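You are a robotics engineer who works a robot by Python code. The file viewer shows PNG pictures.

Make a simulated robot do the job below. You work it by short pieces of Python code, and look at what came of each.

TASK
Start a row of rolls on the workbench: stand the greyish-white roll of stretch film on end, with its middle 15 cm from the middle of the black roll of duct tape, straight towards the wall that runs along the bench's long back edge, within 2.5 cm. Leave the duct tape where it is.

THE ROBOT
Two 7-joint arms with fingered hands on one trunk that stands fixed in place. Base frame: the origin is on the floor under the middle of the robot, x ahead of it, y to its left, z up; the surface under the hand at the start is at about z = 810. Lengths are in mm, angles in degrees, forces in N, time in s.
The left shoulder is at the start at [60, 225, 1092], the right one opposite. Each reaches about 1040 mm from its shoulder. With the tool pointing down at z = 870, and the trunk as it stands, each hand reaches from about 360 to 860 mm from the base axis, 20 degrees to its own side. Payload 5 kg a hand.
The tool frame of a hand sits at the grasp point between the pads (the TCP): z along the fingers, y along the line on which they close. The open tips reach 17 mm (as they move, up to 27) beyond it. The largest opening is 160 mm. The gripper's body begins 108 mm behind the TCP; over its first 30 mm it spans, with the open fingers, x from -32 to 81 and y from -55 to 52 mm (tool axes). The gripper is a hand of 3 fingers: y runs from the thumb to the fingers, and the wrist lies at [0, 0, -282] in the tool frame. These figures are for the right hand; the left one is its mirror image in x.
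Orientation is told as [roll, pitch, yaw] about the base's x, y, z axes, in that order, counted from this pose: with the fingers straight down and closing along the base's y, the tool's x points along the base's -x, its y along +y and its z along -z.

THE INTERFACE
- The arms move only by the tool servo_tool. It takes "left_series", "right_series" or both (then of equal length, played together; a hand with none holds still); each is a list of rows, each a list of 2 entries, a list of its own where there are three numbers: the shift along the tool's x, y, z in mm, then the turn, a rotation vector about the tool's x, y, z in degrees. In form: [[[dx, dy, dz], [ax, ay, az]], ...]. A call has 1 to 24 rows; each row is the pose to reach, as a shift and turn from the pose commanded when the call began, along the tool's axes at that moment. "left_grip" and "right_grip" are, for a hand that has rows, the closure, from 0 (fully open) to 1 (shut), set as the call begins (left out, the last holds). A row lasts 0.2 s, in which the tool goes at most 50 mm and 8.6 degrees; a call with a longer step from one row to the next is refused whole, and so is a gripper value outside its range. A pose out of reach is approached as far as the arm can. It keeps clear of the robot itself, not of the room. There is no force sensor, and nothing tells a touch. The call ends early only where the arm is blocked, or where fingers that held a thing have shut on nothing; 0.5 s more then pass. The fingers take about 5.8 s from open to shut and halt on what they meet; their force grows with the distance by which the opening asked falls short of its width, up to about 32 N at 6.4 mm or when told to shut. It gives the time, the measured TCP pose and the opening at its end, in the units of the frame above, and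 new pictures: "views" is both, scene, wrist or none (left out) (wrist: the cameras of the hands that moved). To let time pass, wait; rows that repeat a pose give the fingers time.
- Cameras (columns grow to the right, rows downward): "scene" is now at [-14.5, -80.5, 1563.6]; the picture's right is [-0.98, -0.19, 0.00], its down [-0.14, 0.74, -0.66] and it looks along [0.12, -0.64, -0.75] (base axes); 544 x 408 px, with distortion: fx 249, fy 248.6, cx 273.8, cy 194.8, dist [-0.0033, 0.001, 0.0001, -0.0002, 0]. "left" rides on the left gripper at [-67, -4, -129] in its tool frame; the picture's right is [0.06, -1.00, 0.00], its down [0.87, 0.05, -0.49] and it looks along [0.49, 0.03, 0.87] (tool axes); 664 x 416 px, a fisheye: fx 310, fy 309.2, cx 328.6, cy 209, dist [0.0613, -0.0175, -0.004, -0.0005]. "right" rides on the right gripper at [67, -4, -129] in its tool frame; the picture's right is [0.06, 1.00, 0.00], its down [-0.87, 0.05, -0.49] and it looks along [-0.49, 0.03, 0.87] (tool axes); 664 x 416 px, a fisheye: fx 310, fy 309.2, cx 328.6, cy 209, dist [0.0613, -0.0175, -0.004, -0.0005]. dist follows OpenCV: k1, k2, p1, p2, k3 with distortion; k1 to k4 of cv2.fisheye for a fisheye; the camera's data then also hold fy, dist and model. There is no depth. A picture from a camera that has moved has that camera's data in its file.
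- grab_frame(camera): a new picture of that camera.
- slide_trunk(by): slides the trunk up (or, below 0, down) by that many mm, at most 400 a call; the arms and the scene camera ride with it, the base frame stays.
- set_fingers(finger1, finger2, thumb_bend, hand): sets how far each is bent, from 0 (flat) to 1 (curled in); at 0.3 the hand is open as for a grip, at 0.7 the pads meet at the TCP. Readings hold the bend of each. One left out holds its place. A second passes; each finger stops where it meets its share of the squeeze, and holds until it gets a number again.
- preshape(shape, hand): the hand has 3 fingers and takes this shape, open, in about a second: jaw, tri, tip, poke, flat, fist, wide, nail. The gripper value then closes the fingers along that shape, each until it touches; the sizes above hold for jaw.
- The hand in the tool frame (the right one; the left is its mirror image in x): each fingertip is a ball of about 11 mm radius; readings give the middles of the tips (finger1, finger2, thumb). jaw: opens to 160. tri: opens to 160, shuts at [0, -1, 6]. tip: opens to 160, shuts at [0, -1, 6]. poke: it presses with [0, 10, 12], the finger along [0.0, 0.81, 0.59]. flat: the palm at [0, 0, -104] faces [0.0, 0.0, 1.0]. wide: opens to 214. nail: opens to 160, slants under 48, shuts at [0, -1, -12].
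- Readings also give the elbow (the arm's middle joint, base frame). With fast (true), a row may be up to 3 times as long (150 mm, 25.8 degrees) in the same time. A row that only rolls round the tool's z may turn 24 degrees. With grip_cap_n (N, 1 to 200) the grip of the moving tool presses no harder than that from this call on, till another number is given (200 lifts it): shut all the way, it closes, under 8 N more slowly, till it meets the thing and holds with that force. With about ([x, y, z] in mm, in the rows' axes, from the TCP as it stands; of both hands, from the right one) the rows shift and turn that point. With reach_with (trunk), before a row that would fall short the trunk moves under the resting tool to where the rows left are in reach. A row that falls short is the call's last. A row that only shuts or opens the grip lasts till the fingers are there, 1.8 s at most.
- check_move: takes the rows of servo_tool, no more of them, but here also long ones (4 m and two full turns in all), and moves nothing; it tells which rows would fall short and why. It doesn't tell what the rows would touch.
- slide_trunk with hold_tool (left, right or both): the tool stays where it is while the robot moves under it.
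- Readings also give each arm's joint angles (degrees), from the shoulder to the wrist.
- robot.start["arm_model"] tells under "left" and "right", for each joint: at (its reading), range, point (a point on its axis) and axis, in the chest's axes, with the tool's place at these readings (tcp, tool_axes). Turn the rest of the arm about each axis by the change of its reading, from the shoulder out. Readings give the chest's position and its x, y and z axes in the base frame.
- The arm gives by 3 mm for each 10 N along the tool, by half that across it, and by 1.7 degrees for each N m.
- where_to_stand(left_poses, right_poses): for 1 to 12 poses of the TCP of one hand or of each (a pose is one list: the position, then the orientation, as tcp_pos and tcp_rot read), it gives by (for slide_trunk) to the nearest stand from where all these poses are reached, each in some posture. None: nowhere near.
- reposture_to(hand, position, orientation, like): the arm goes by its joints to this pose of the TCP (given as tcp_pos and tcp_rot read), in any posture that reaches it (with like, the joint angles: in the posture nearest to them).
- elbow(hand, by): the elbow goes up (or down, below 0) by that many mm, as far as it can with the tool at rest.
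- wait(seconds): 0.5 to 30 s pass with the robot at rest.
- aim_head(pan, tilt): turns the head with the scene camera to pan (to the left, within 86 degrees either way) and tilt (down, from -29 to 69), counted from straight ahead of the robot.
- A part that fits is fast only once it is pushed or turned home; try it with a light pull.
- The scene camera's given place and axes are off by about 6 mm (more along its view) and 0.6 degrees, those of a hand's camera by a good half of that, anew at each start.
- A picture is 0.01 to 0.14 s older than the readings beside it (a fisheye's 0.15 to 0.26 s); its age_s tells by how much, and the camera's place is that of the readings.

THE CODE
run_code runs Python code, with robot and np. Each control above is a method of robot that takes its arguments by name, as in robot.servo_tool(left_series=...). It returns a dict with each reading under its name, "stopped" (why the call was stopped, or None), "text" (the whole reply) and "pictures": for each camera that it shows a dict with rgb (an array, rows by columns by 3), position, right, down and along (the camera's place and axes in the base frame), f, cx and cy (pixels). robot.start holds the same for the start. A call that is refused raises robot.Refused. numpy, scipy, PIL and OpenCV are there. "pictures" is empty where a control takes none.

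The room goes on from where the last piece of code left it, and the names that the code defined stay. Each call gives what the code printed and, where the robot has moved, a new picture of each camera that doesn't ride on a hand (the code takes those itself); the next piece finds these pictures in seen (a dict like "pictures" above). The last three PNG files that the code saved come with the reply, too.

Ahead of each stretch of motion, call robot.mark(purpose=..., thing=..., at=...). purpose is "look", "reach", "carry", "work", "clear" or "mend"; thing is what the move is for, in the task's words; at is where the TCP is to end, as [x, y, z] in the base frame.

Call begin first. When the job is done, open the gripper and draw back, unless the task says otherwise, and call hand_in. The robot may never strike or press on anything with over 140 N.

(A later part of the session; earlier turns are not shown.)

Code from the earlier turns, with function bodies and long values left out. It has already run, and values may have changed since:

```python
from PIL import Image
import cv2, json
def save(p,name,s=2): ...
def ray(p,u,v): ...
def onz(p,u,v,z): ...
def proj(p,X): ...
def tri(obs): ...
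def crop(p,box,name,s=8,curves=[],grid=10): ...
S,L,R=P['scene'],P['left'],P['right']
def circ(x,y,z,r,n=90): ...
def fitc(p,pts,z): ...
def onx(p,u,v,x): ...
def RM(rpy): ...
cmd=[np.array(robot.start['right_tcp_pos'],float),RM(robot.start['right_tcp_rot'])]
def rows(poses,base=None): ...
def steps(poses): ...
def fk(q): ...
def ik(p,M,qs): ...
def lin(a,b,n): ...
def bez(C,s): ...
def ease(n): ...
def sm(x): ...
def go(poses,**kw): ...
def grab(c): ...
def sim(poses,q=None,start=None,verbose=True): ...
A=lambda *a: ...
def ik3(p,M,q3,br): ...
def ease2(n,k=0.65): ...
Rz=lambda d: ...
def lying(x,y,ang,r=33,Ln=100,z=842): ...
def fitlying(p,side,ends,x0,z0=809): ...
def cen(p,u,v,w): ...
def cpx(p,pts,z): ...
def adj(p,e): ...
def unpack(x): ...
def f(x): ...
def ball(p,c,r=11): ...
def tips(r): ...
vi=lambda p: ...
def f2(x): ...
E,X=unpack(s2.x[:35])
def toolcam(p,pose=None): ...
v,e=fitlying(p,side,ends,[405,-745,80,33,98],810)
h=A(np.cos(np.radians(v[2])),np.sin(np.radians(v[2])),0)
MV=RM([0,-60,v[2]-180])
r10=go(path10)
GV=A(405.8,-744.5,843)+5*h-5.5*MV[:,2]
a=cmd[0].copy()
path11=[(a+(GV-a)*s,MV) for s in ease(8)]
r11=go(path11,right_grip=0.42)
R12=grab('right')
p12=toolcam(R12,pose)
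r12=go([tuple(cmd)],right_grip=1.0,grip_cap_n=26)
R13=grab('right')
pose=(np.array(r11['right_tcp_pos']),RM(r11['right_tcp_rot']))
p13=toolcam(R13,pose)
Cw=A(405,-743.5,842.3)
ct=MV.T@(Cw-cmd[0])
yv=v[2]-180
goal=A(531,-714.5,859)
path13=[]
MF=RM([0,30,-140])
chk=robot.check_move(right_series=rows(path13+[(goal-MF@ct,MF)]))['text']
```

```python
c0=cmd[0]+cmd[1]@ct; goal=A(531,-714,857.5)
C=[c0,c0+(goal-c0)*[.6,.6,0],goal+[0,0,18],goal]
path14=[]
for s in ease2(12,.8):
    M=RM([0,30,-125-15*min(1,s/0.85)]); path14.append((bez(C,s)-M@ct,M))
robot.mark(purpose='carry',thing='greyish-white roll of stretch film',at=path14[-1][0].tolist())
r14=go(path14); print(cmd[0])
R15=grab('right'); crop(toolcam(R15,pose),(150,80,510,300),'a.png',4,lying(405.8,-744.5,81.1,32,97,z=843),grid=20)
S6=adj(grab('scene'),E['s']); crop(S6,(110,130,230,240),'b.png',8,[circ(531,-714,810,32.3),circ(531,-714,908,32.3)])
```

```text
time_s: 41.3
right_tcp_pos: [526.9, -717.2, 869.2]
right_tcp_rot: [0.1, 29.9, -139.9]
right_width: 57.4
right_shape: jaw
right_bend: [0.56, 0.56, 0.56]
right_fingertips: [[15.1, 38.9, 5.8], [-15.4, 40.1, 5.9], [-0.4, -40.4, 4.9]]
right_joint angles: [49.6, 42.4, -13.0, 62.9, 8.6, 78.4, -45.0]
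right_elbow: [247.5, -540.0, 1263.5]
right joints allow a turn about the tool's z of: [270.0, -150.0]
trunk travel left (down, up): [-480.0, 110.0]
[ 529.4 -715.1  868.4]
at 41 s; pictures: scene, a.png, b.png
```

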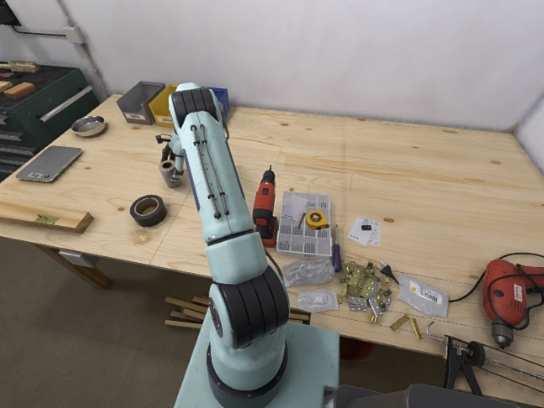

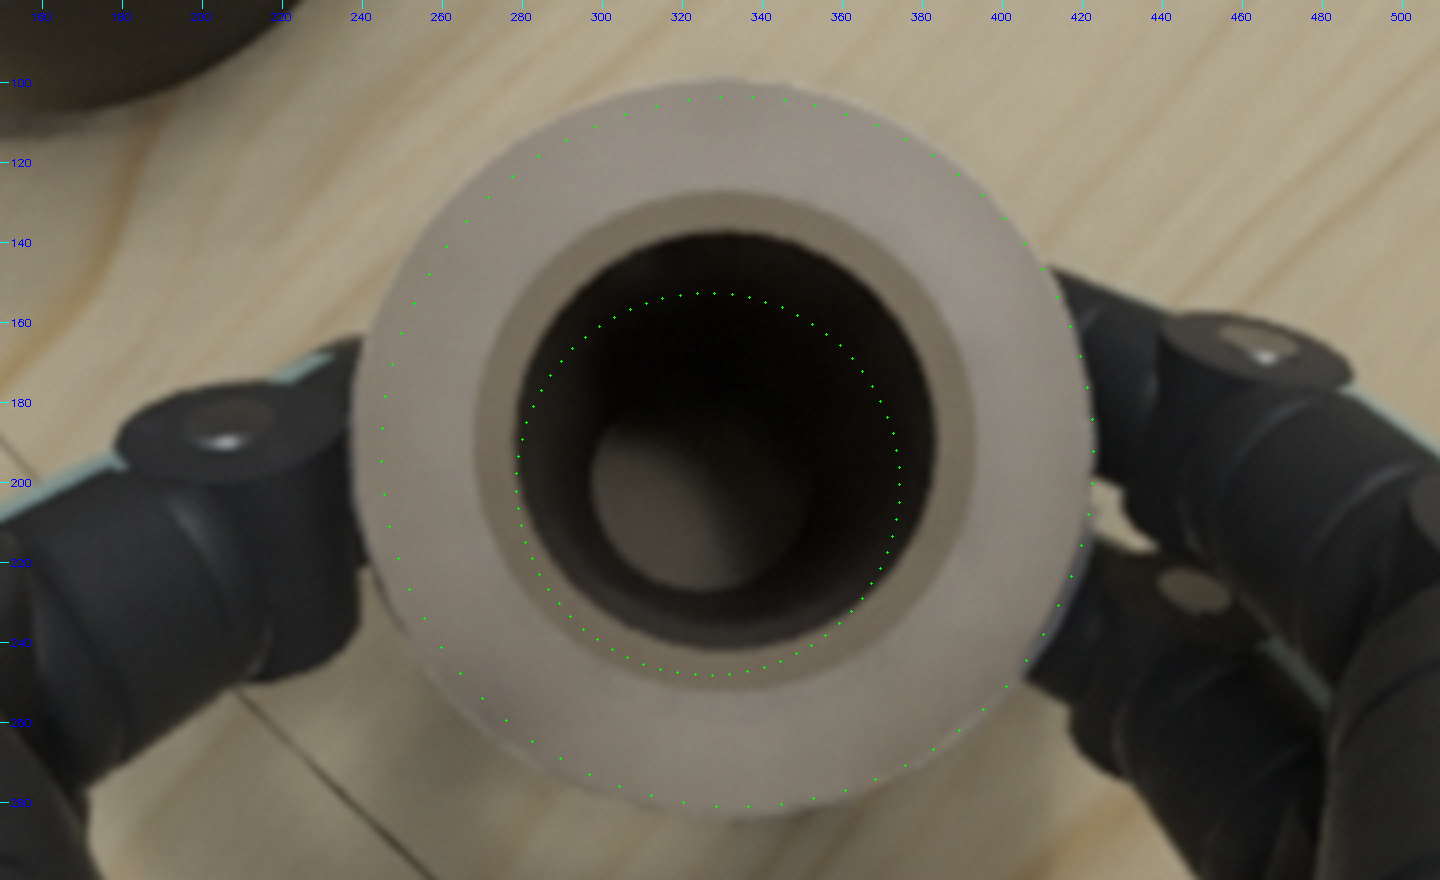

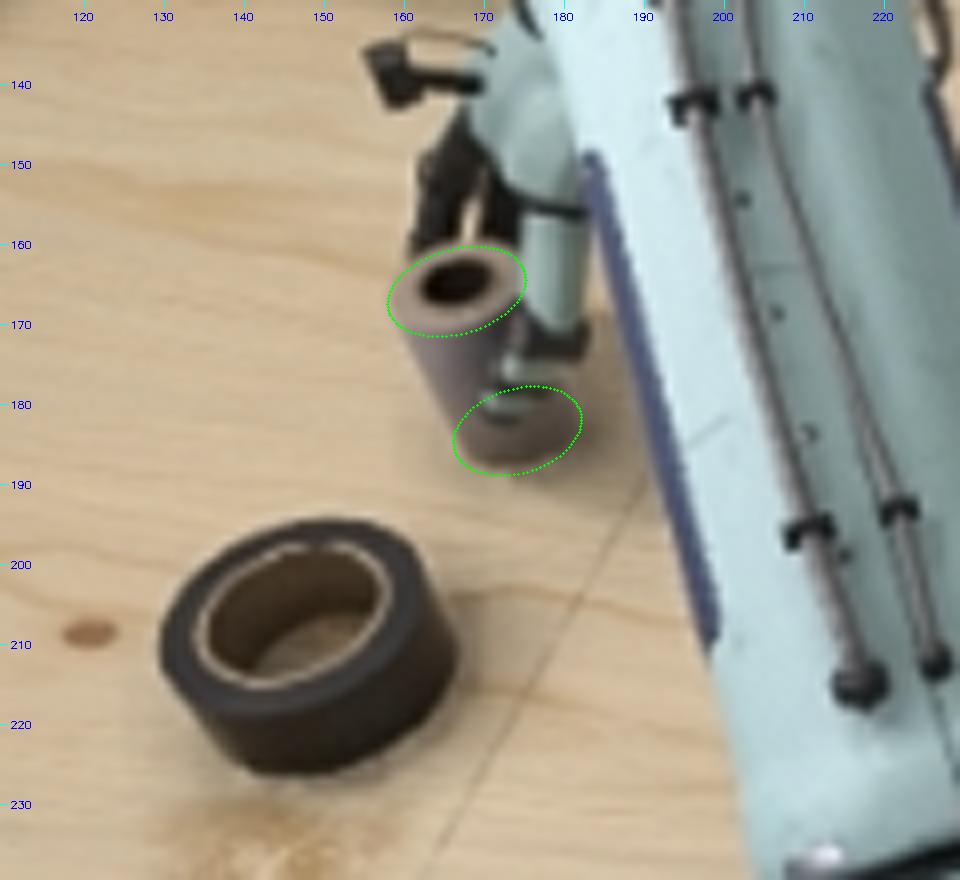

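```python
def ortho(p,z,x0=450,x1=630,y0=-650,y1=-470):
    xs,ys=np.meshgrid(np.arange(x0,x1,1.),np.arange(y0,y1,1.)); uv=proj(p,np.c_[xs.ravel(),ys.ravel(),np.full(xs.size,z)]).astype(np.float32)
    return cv2.remap(p['rgb'],uv[:,0].reshape(xs.shape),uv[:,1].reshape(xs.shape),cv2.INTER_CUBIC)
from scipy.ndimage import map_coordinates
def ring(p,z=858):
    im=p['rgb'][:,:,0].astype(float); best=(-1e9,)
    def val(x,y,r): uv=proj(p,circ(x,y,z,r,60)); ok=(uv[:,0]<im.shape[1]-1)&(uv[:,1]>0); return np.where(ok,map_coordinates(im,uv.T[::-1],order=1),np.nan)
    for x in np.arange(518,556,1.):
        for y in np.arange(-578,-538,1.):
            sc=np.nanmean(val(x,y,40)-np.maximum(val(x,y,33),val(x,y,47)))
            if sc>best[0]: best=(sc,x,y)
    return A(*best[1:])
def same(p,ref): d=dict(ref); d['rgb']=p['rgb']; return d
Sa,La=adj(S,E['s']),adj(L,E['l']); t0S,t0L=ring(Sa),ring(La)
print('scene',t0S,ring(same(S6,Sa)),'left',t0L,ring(same(grab('left'),La)))
robot.mark(purpose='clear',thing='greyish-white roll of stretch film',at=cmd[0].tolist())
r15=go([tuple(cmd)],right_grip=0.4)
a=cmd[0].copy(); preT=A(544,-552,905)
C=[a,a+[-10,-8,115],A(535,-660,975),preT+[0,0,75],preT]
path15=[(bez(C,s),RM([0,30*(1-sm((s-0.1)/0.8)),-140])) for s in ease2(15,.6)]
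def clear(p,M):
    d=1e9
    for t in [(x,y,z) for x in(-15,15) for y,z in((59,6),(86,6),(80,-30))]+[(0,y,z) for y,z in((-59,6),(-86,6),(-80,-30))]:
        w=p+M@A(*t); d=min(d,np.hypot(max(0,np.hypot(w[0]-530,w[1]+716)-33),max(0,w[2]-909))-12)
    return round(d)
print([clear(*w) for w in path15]); chk=robot.check_move(right_series=rows(path15))['text']; print(steps(path15),chk)
if 'every row is in reach' in chk and min(clear(*w) for w in path15)>9:
    robot.mark(purpose='mend',thing='black roll of duct tape',at=[544,-552,842])
    r16=go(path15,right_grip=0.05)
R16=grab('right'); crop(R16,(0,0,664,416),'a.png',2,[circ(544,-552,859,57),circ(544,-552,859,40)],grid=50)
```

```text
scene [ 532. -564.] [ 545. -549.] left [ 531. -567.] [ 544. -552.]
time_s: 42.9
right_tcp_pos: [529.1, -716.8, 866.8]
right_tcp_rot: [0.1, 29.9, -139.8]
right_width: 94.2
right_shape: jaw
right_bend: [0.46, 0.46, 0.47]
right_fingertips: [[15.2, 57.9, 6.5], [-15.0, 58.2, 6.8], [-0.3, -58.9, 4.1]]
right_joint angles: [49.6, 42.6, -13.0, 63.0, 8.7, 78.0, -45.1]
right_elbow: [246.6, -539.5, 1264.0]
right joints allow a turn about the tool's z of: [270.0, -150.0]
trunk travel left (down, up): [-480.0, 110.0]
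[14, 12, 9, 10, 19, 29, 35, 38, 43, 46, 51, 55, 58, 60, 61]
(np.float64(22.309487973944513), np.float64(4.048827053251028)) every row is in reach
right fingertips at the last pose, as now bent (base frame): [[593.0, -588.0, 897.0], [570.0, -607.0, 898.0], [506.0, -508.0, 900.0]]
at 43 s; pictures: scene, a.png
```

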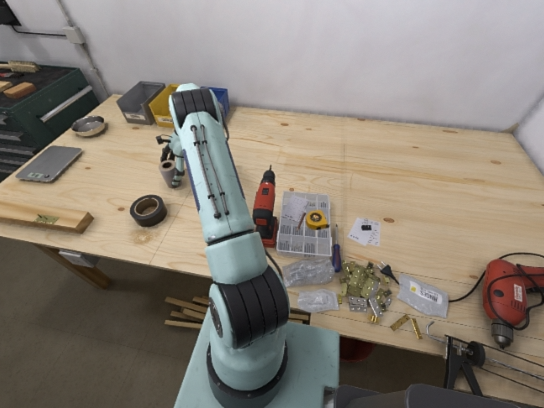

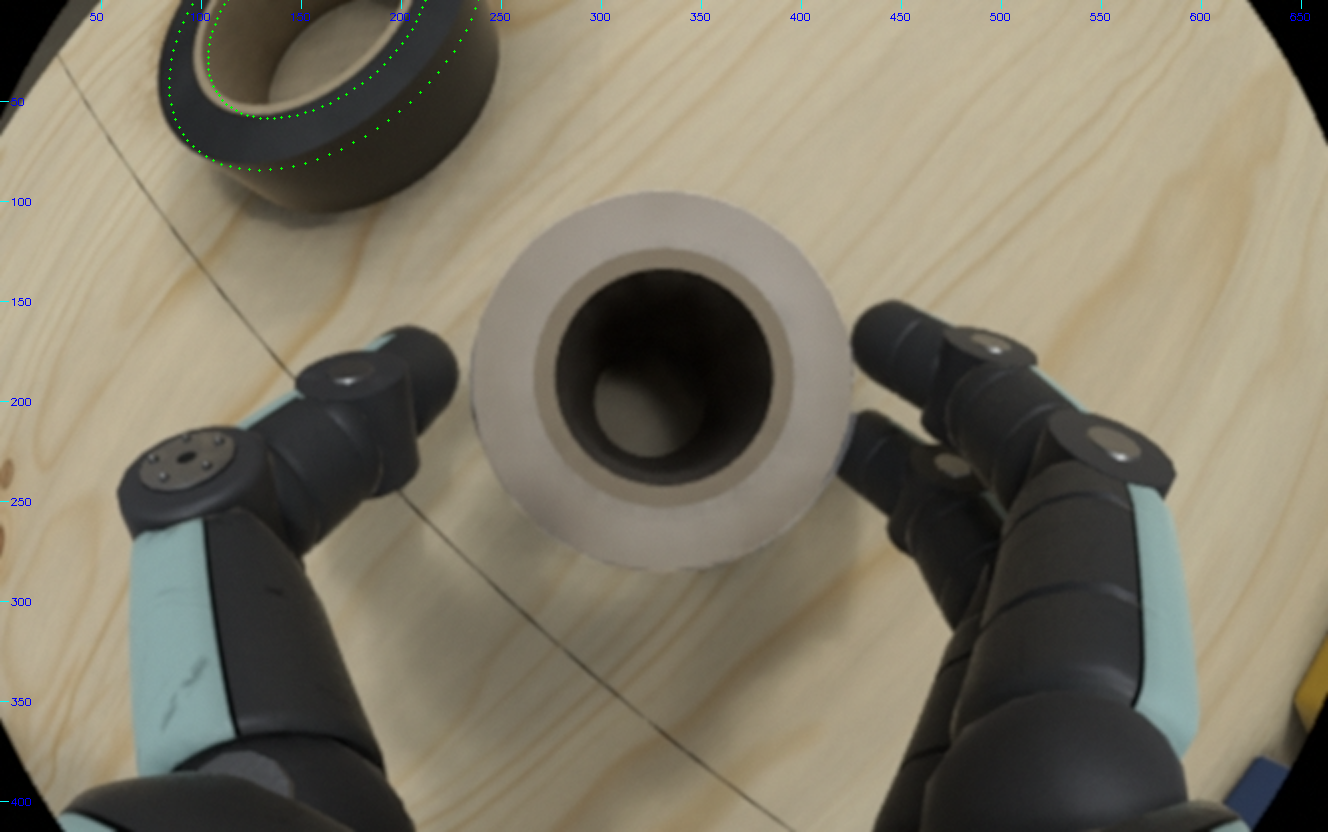

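```python
preT=A(544,-550,905)
C=[a,a+[-4,-4,75],a+[-6,-6,125],A(538,-630,975),preT+[0,0,65],preT]
path15=[(bez(C,s),RM([0,30*(1-sm((s-0.12)/0.8)),-140])) for s in ease2(15,.6)]
print([clear(*w) for w in path15]); chk=robot.check_move(right_series=rows(path15))['text']; print(steps(path15),chk)
if 'every row is in reach' in chk and min(clear(*w) for w in path15)>9:
    robot.mark(purpose='mend',thing='black roll of duct tape',at=[544,-550,842])
    r16=go(path15,right_grip=0.05)
R16=grab('right'); crop(R16,(0,0,664,416),'a.png',2,[circ(544,-550,859,57),circ(544,-550,859,40)],grid=50)
print(ring(R16),ring(adj(toolcam(R16,tuple(cmd)),E['r'])))
```

```text
[14, 14, 13, 13, 20, 29, 37, 40, 42, 45, 50, 55, 59, 62, 62]
(np.float64(25.14259635780718), np.float64(4.042739553251035)) every row is in reach
right fingertips at the last pose, as now bent (base frame): [[593.0, -586.0, 897.0], [570.0, -605.0, 898.0], [506.0, -506.0, 900.0]]
time_s: 46.4
right_tcp_pos: [541.1, -550.1, 903.8]
right_tcp_rot: [0.2, 0.0, -140.1]
right_width: 153.0
right_shape: jaw
right_bend: [0.32, 0.32, 0.32]
right_fingertips: [[14.7, 86.1, 6.7], [-13.7, 85.9, 6.7], [-0.3, -88.3, 4.3]]
right_joint angles: [10.3, 30.7, -27.6, 90.4, -19.9, 59.1, 3.3]
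right_elbow: [284.8, -390.9, 1378.9]
right joints allow a turn about the tool's z of: [270.0, -190.0]
trunk travel left (down, up): [-480.0, 110.0]
[ 541. -549.] [ 544. -549.]
at 46 s; pictures: scene, a.png
```

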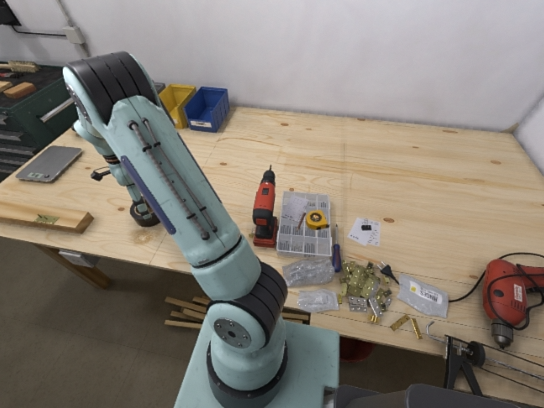

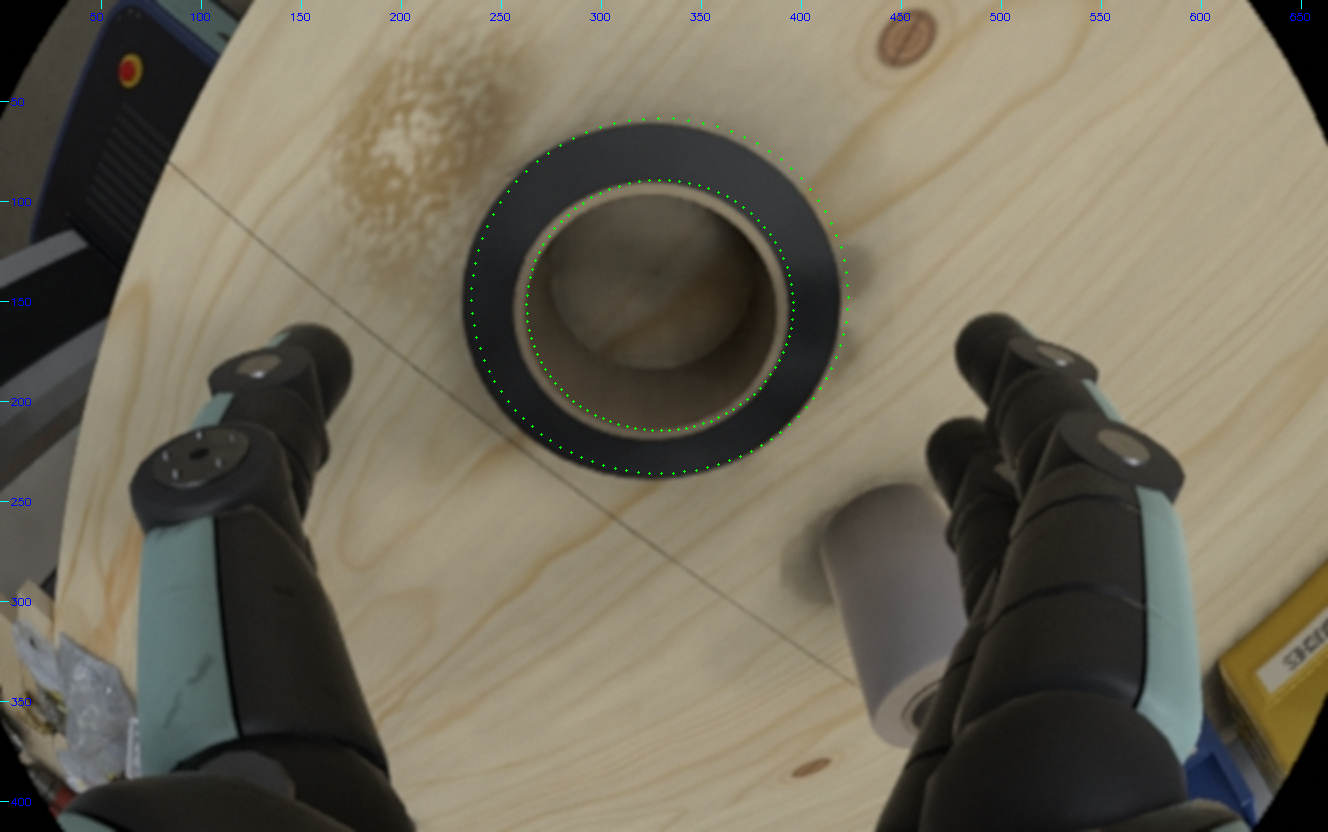

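```python
MT=cmd[1]; a=cmd[0].copy(); GT=A(544,-549,842)
robot.mark(purpose='mend',thing='black roll of duct tape',at=GT.tolist())
r17=go([(a+(GT-a)*s,MT) for s in ease(5)])
r18=go([(GT,MT)],right_grip=1.0,grip_cap_n=12)
print('left',t0L,ring(same(grab('left'),La)))
if r17['stopped'] is None and 100<r18['right_width']<125:
    BT=GT+[-13,-15,0]
    robot.mark(purpose='mend',thing='black roll of duct tape',at=BT.tolist())
    r19=go([(bez([GT,GT+[0,0,6],BT+[0,0,6],BT],s),MT) for s in ease(5)])
L5=grab('left'); print('left',t0L,ring(same(L5,La)))
crop(grab('right'),(0,0,664,416),'a.png',2,grid=50)
crop(same(L5,La),(584,60,664,190),'b.png',7,[circ(*t0L,858,40),circ(*t0L,858,57)])
```

```text
time_s: 47.9
right_tcp_pos: [544.0, -549.1, 839.6]
right_tcp_rot: [0.1, 0.1, -140.1]
right_width: 153.0
right_shape: jaw
right_bend: [0.32, 0.32, 0.32]
right_fingertips: [[14.7, 86.1, 6.7], [-13.7, 85.9, 6.7], [-0.3, -88.3, 4.3]]
right_joint angles: [13.6, 36.1, -26.0, 91.8, -15.8, 50.7, 4.7]
right_elbow: [313.4, -401.2, 1349.6]
right joints allow a turn about the tool's z of: [270.0, -200.0]
trunk travel left (down, up): [-480.0, 110.0]
time_s: 50.6
right_tcp_pos: [544.0, -549.2, 839.9]
right_tcp_rot: [0.2, 0.1, -140.1]
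right_width: 104.4
right_shape: jaw
right_bend: [0.45, 0.45, 0.43]
right_fingertips: [[14.9, 61.9, 6.7], [-14.8, 60.9, 5.1], [0.5, -66.9, 5.7]]
right_joint angles: [13.5, 36.0, -26.1, 91.9, -15.8, 50.5, 4.9]
right_elbow: [315.1, -402.7, 1347.3]
right joints allow a turn about the tool's z of: [270.0, -200.0]
trunk travel left (down, up): [-480.0, 110.0]
left [ 531. -567.] [ 544. -551.]
time_s: 51.9
right_tcp_pos: [531.7, -564.2, 840.8]
right_tcp_rot: [0.1, 0.1, -140.1]
right_width: 104.3
right_shape: jaw
right_bend: [0.45, 0.45, 0.43]
right_fingertips: [[14.9, 61.9, 6.7], [-14.8, 60.9, 5.1], [0.5, -66.9, 5.7]]
right_joint angles: [15.4, 35.2, -26.0, 92.0, -15.7, 50.7, 2.7]
right_elbow: [304.7, -412.2, 1354.2]
right joints allow a turn about the tool's z of: [270.0, -200.0]
trunk travel left (down, up): [-480.0, 110.0]
left [ 531. -567.] [ 532. -569.]
at 52 s; pictures: scene, a.png, b.png
```

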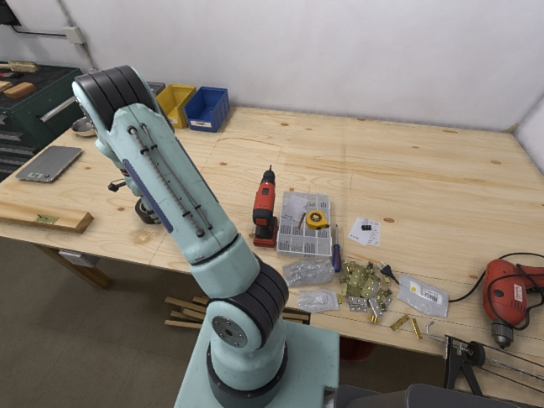

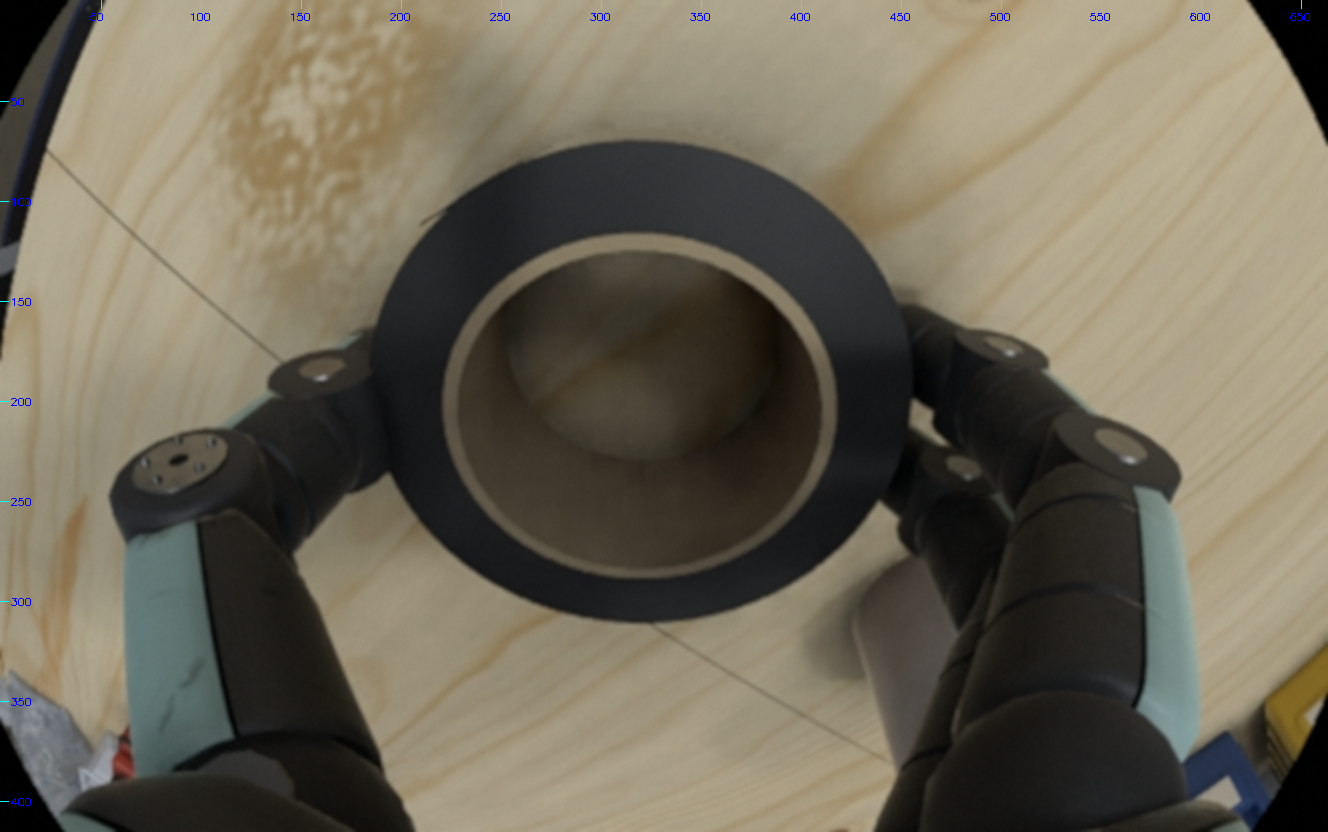

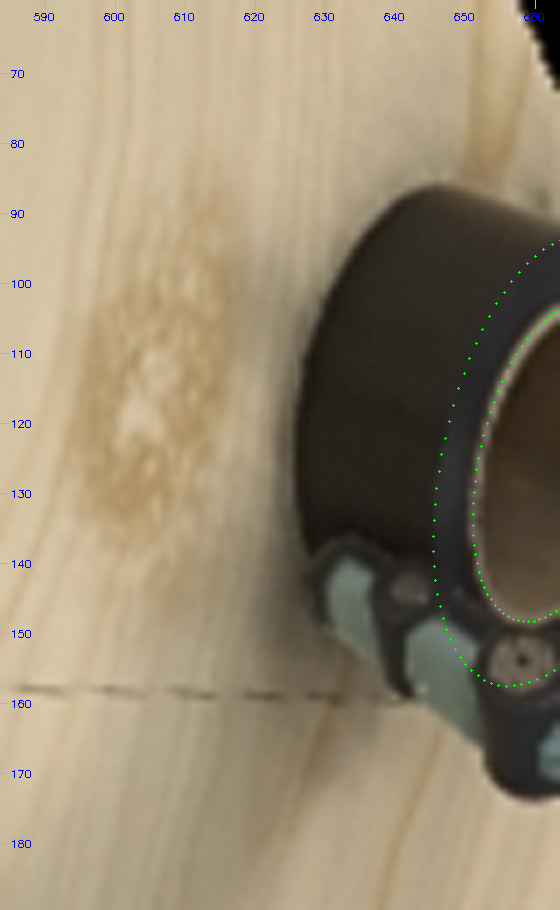

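```python
end=A(520,-610,1075)
robot.mark(purpose='clear',thing='black roll of duct tape',at=end.tolist())
r20=go([tuple(cmd)],right_grip=0.1)
a=cmd[0].copy()
r21=go([(bez([a,a+[0,0,110],a+[0,0,180],end],s),MT) for s in ease(10)],right_grip=0.0)
RF=adj(grab('right'),E['r']); SF=same(grab('scene'),Sa); LF=same(grab('left'),La)
print('tape scene',t0S,ring(SF),'left',t0L,ring(LF),'right',ring(RF))
t=ring(RF); cs=[circ(*t,858,40),circ(t[0],t[1]-150,908,32.3),circ(t[0],t[1]-150,810,32.3)]
crop(RF,(180,0,480,260),'a.png',4,cs,grid=20)
crop(SF,(0,0,544,408),'b.png',2,grid=50)
Image.fromarray(cv2.resize(np.hstack([L['rgb'][60:400,540:],LF['rgb'][60:400,540:]]),None,fx=3,fy=3)).save('c.png')
```

```text
time_s: 53.7
right_tcp_pos: [531.8, -564.4, 840.6]
right_tcp_rot: [0.2, 0.1, -140.1]
right_width: 142.5
right_shape: jaw
right_bend: [0.34, 0.34, 0.34]
right_fingertips: [[15.5, 81.6, 5.7], [-14.6, 82.6, 6.3], [0.6, -83.8, 4.4]]
right_joint angles: [15.4, 35.3, -26.0, 91.9, -15.7, 50.7, 2.8]
right_elbow: [309.1, -411.7, 1351.0]
right joints allow a turn about the tool's z of: [270.0, -200.0]
trunk travel left (down, up): [-480.0, 110.0]
time_s: 56.2
right_tcp_pos: [518.8, -610.9, 1074.3]
right_tcp_rot: [0.2, 0.1, -140.1]
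right_width: 159.1
right_shape: jaw
right_bend: [0.3, 0.3, 0.3]
right_fingertips: [[14.6, 90.3, 6.6], [-14.7, 90.5, 6.4], [0.6, -91.6, 4.7]]
right_joint angles: [10.7, 22.6, -29.9, 72.7, -31.2, 89.2, -12.8]
right_elbow: [239.0, -397.9, 1408.8]
right joints allow a turn about the tool's z of: [280.0, -170.0]
trunk travel left (down, up): [-480.0, 110.0]
tape scene [ 532. -564.] [ 533. -563.] left [ 531. -567.] [ 532. -566.] right [ 529. -566.]
at 56 s; pictures: scene, a.png, b.png, c.png
```

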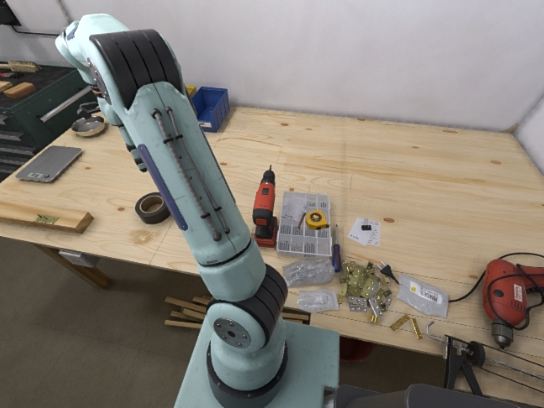

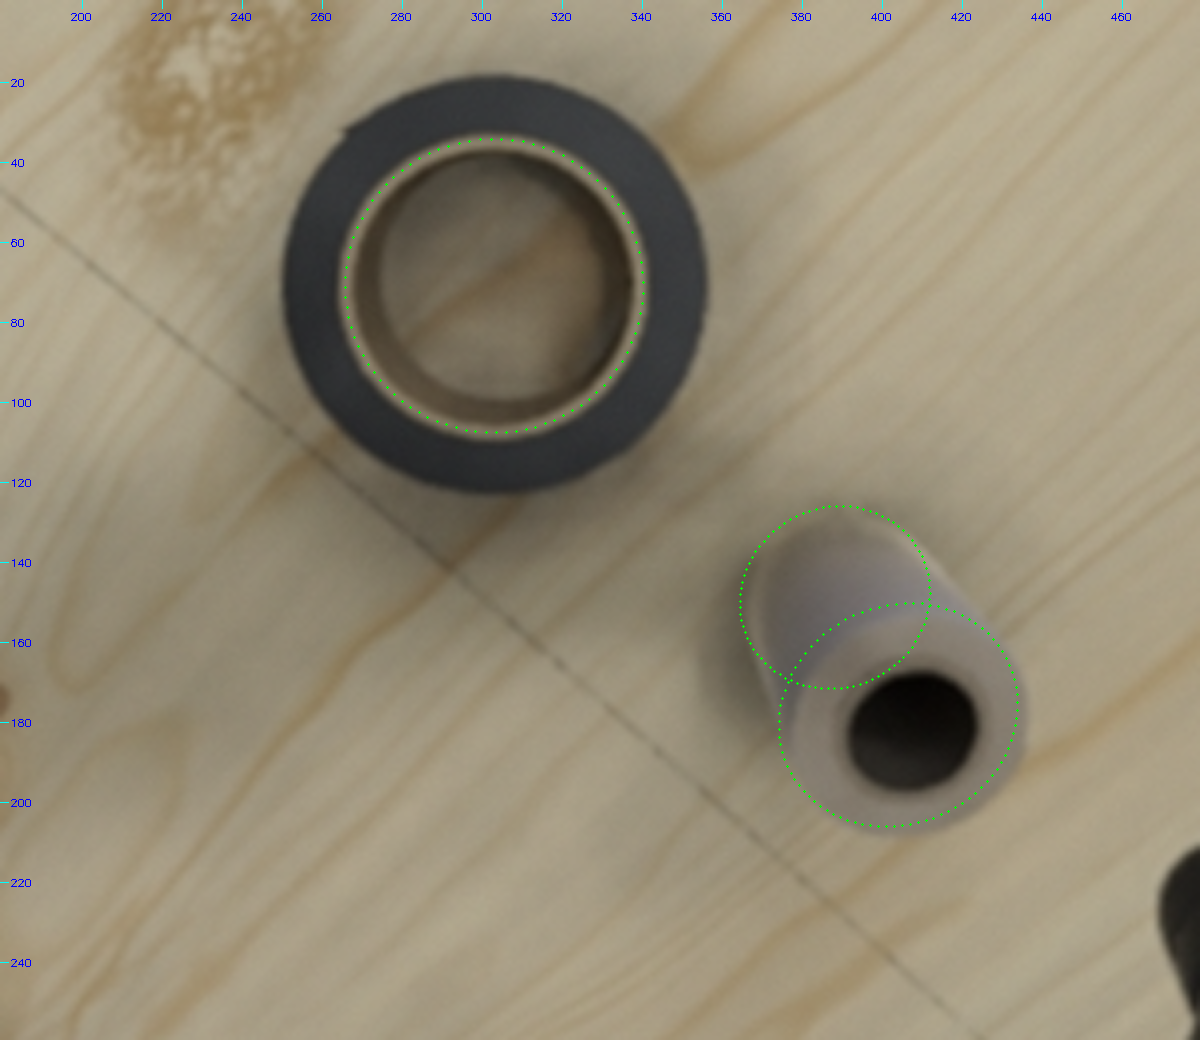

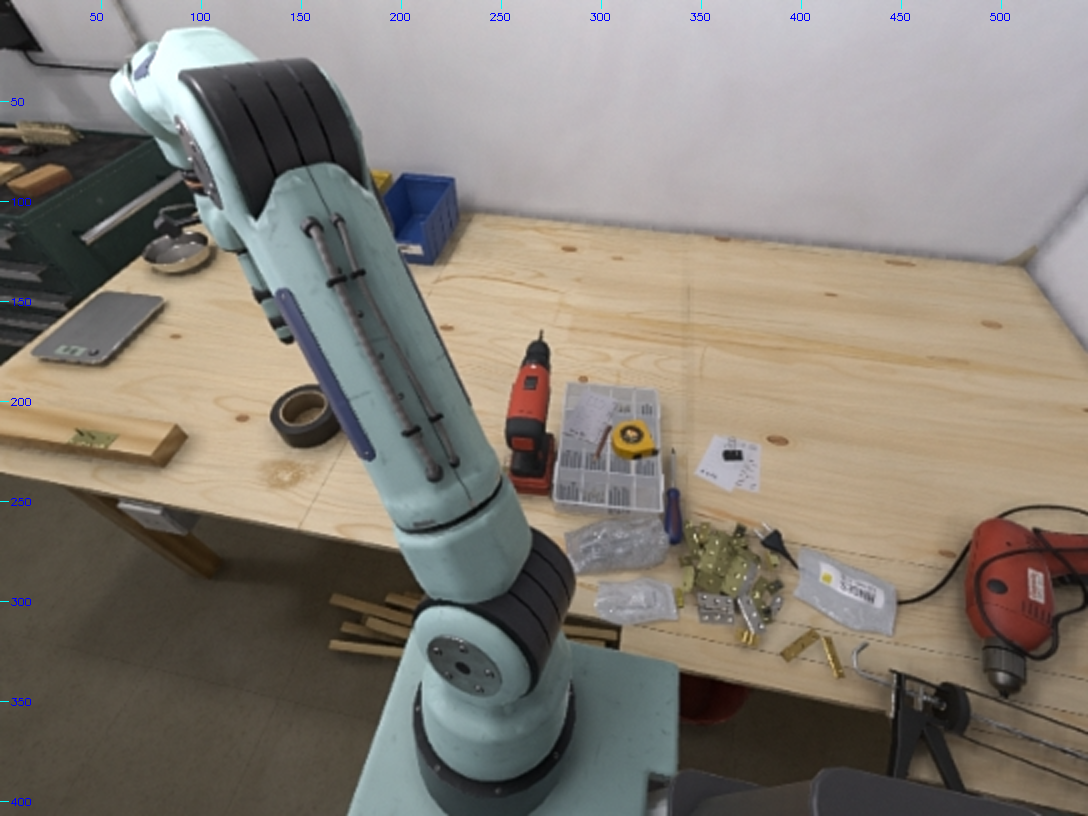

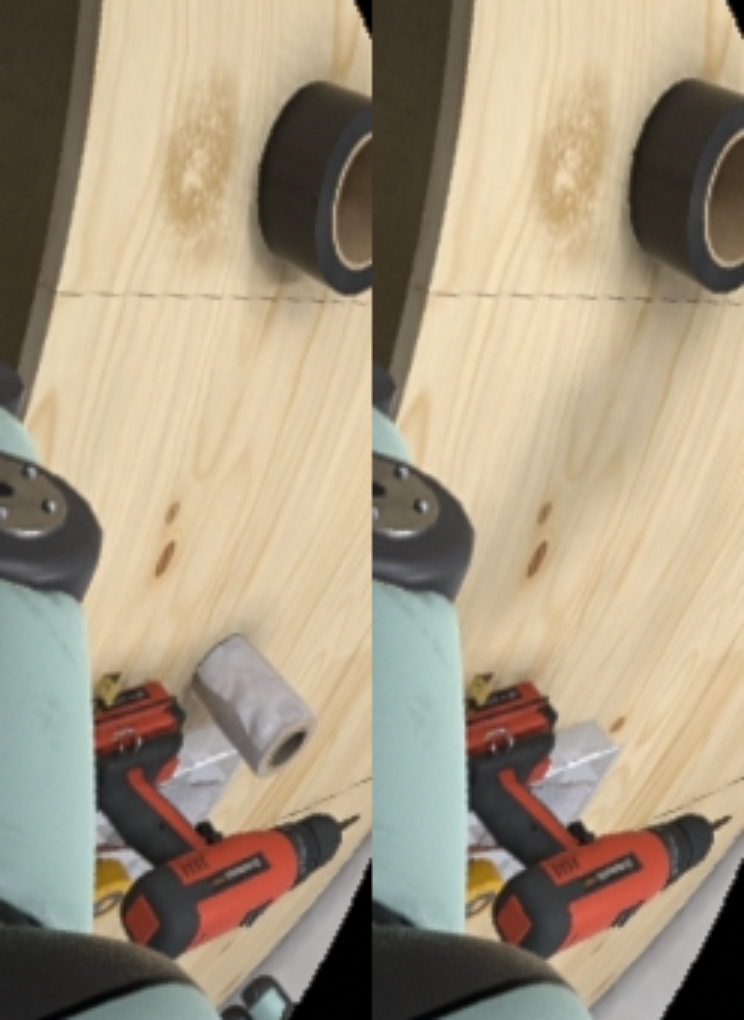

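Request:
hand_in()

```text
Handed in.
```

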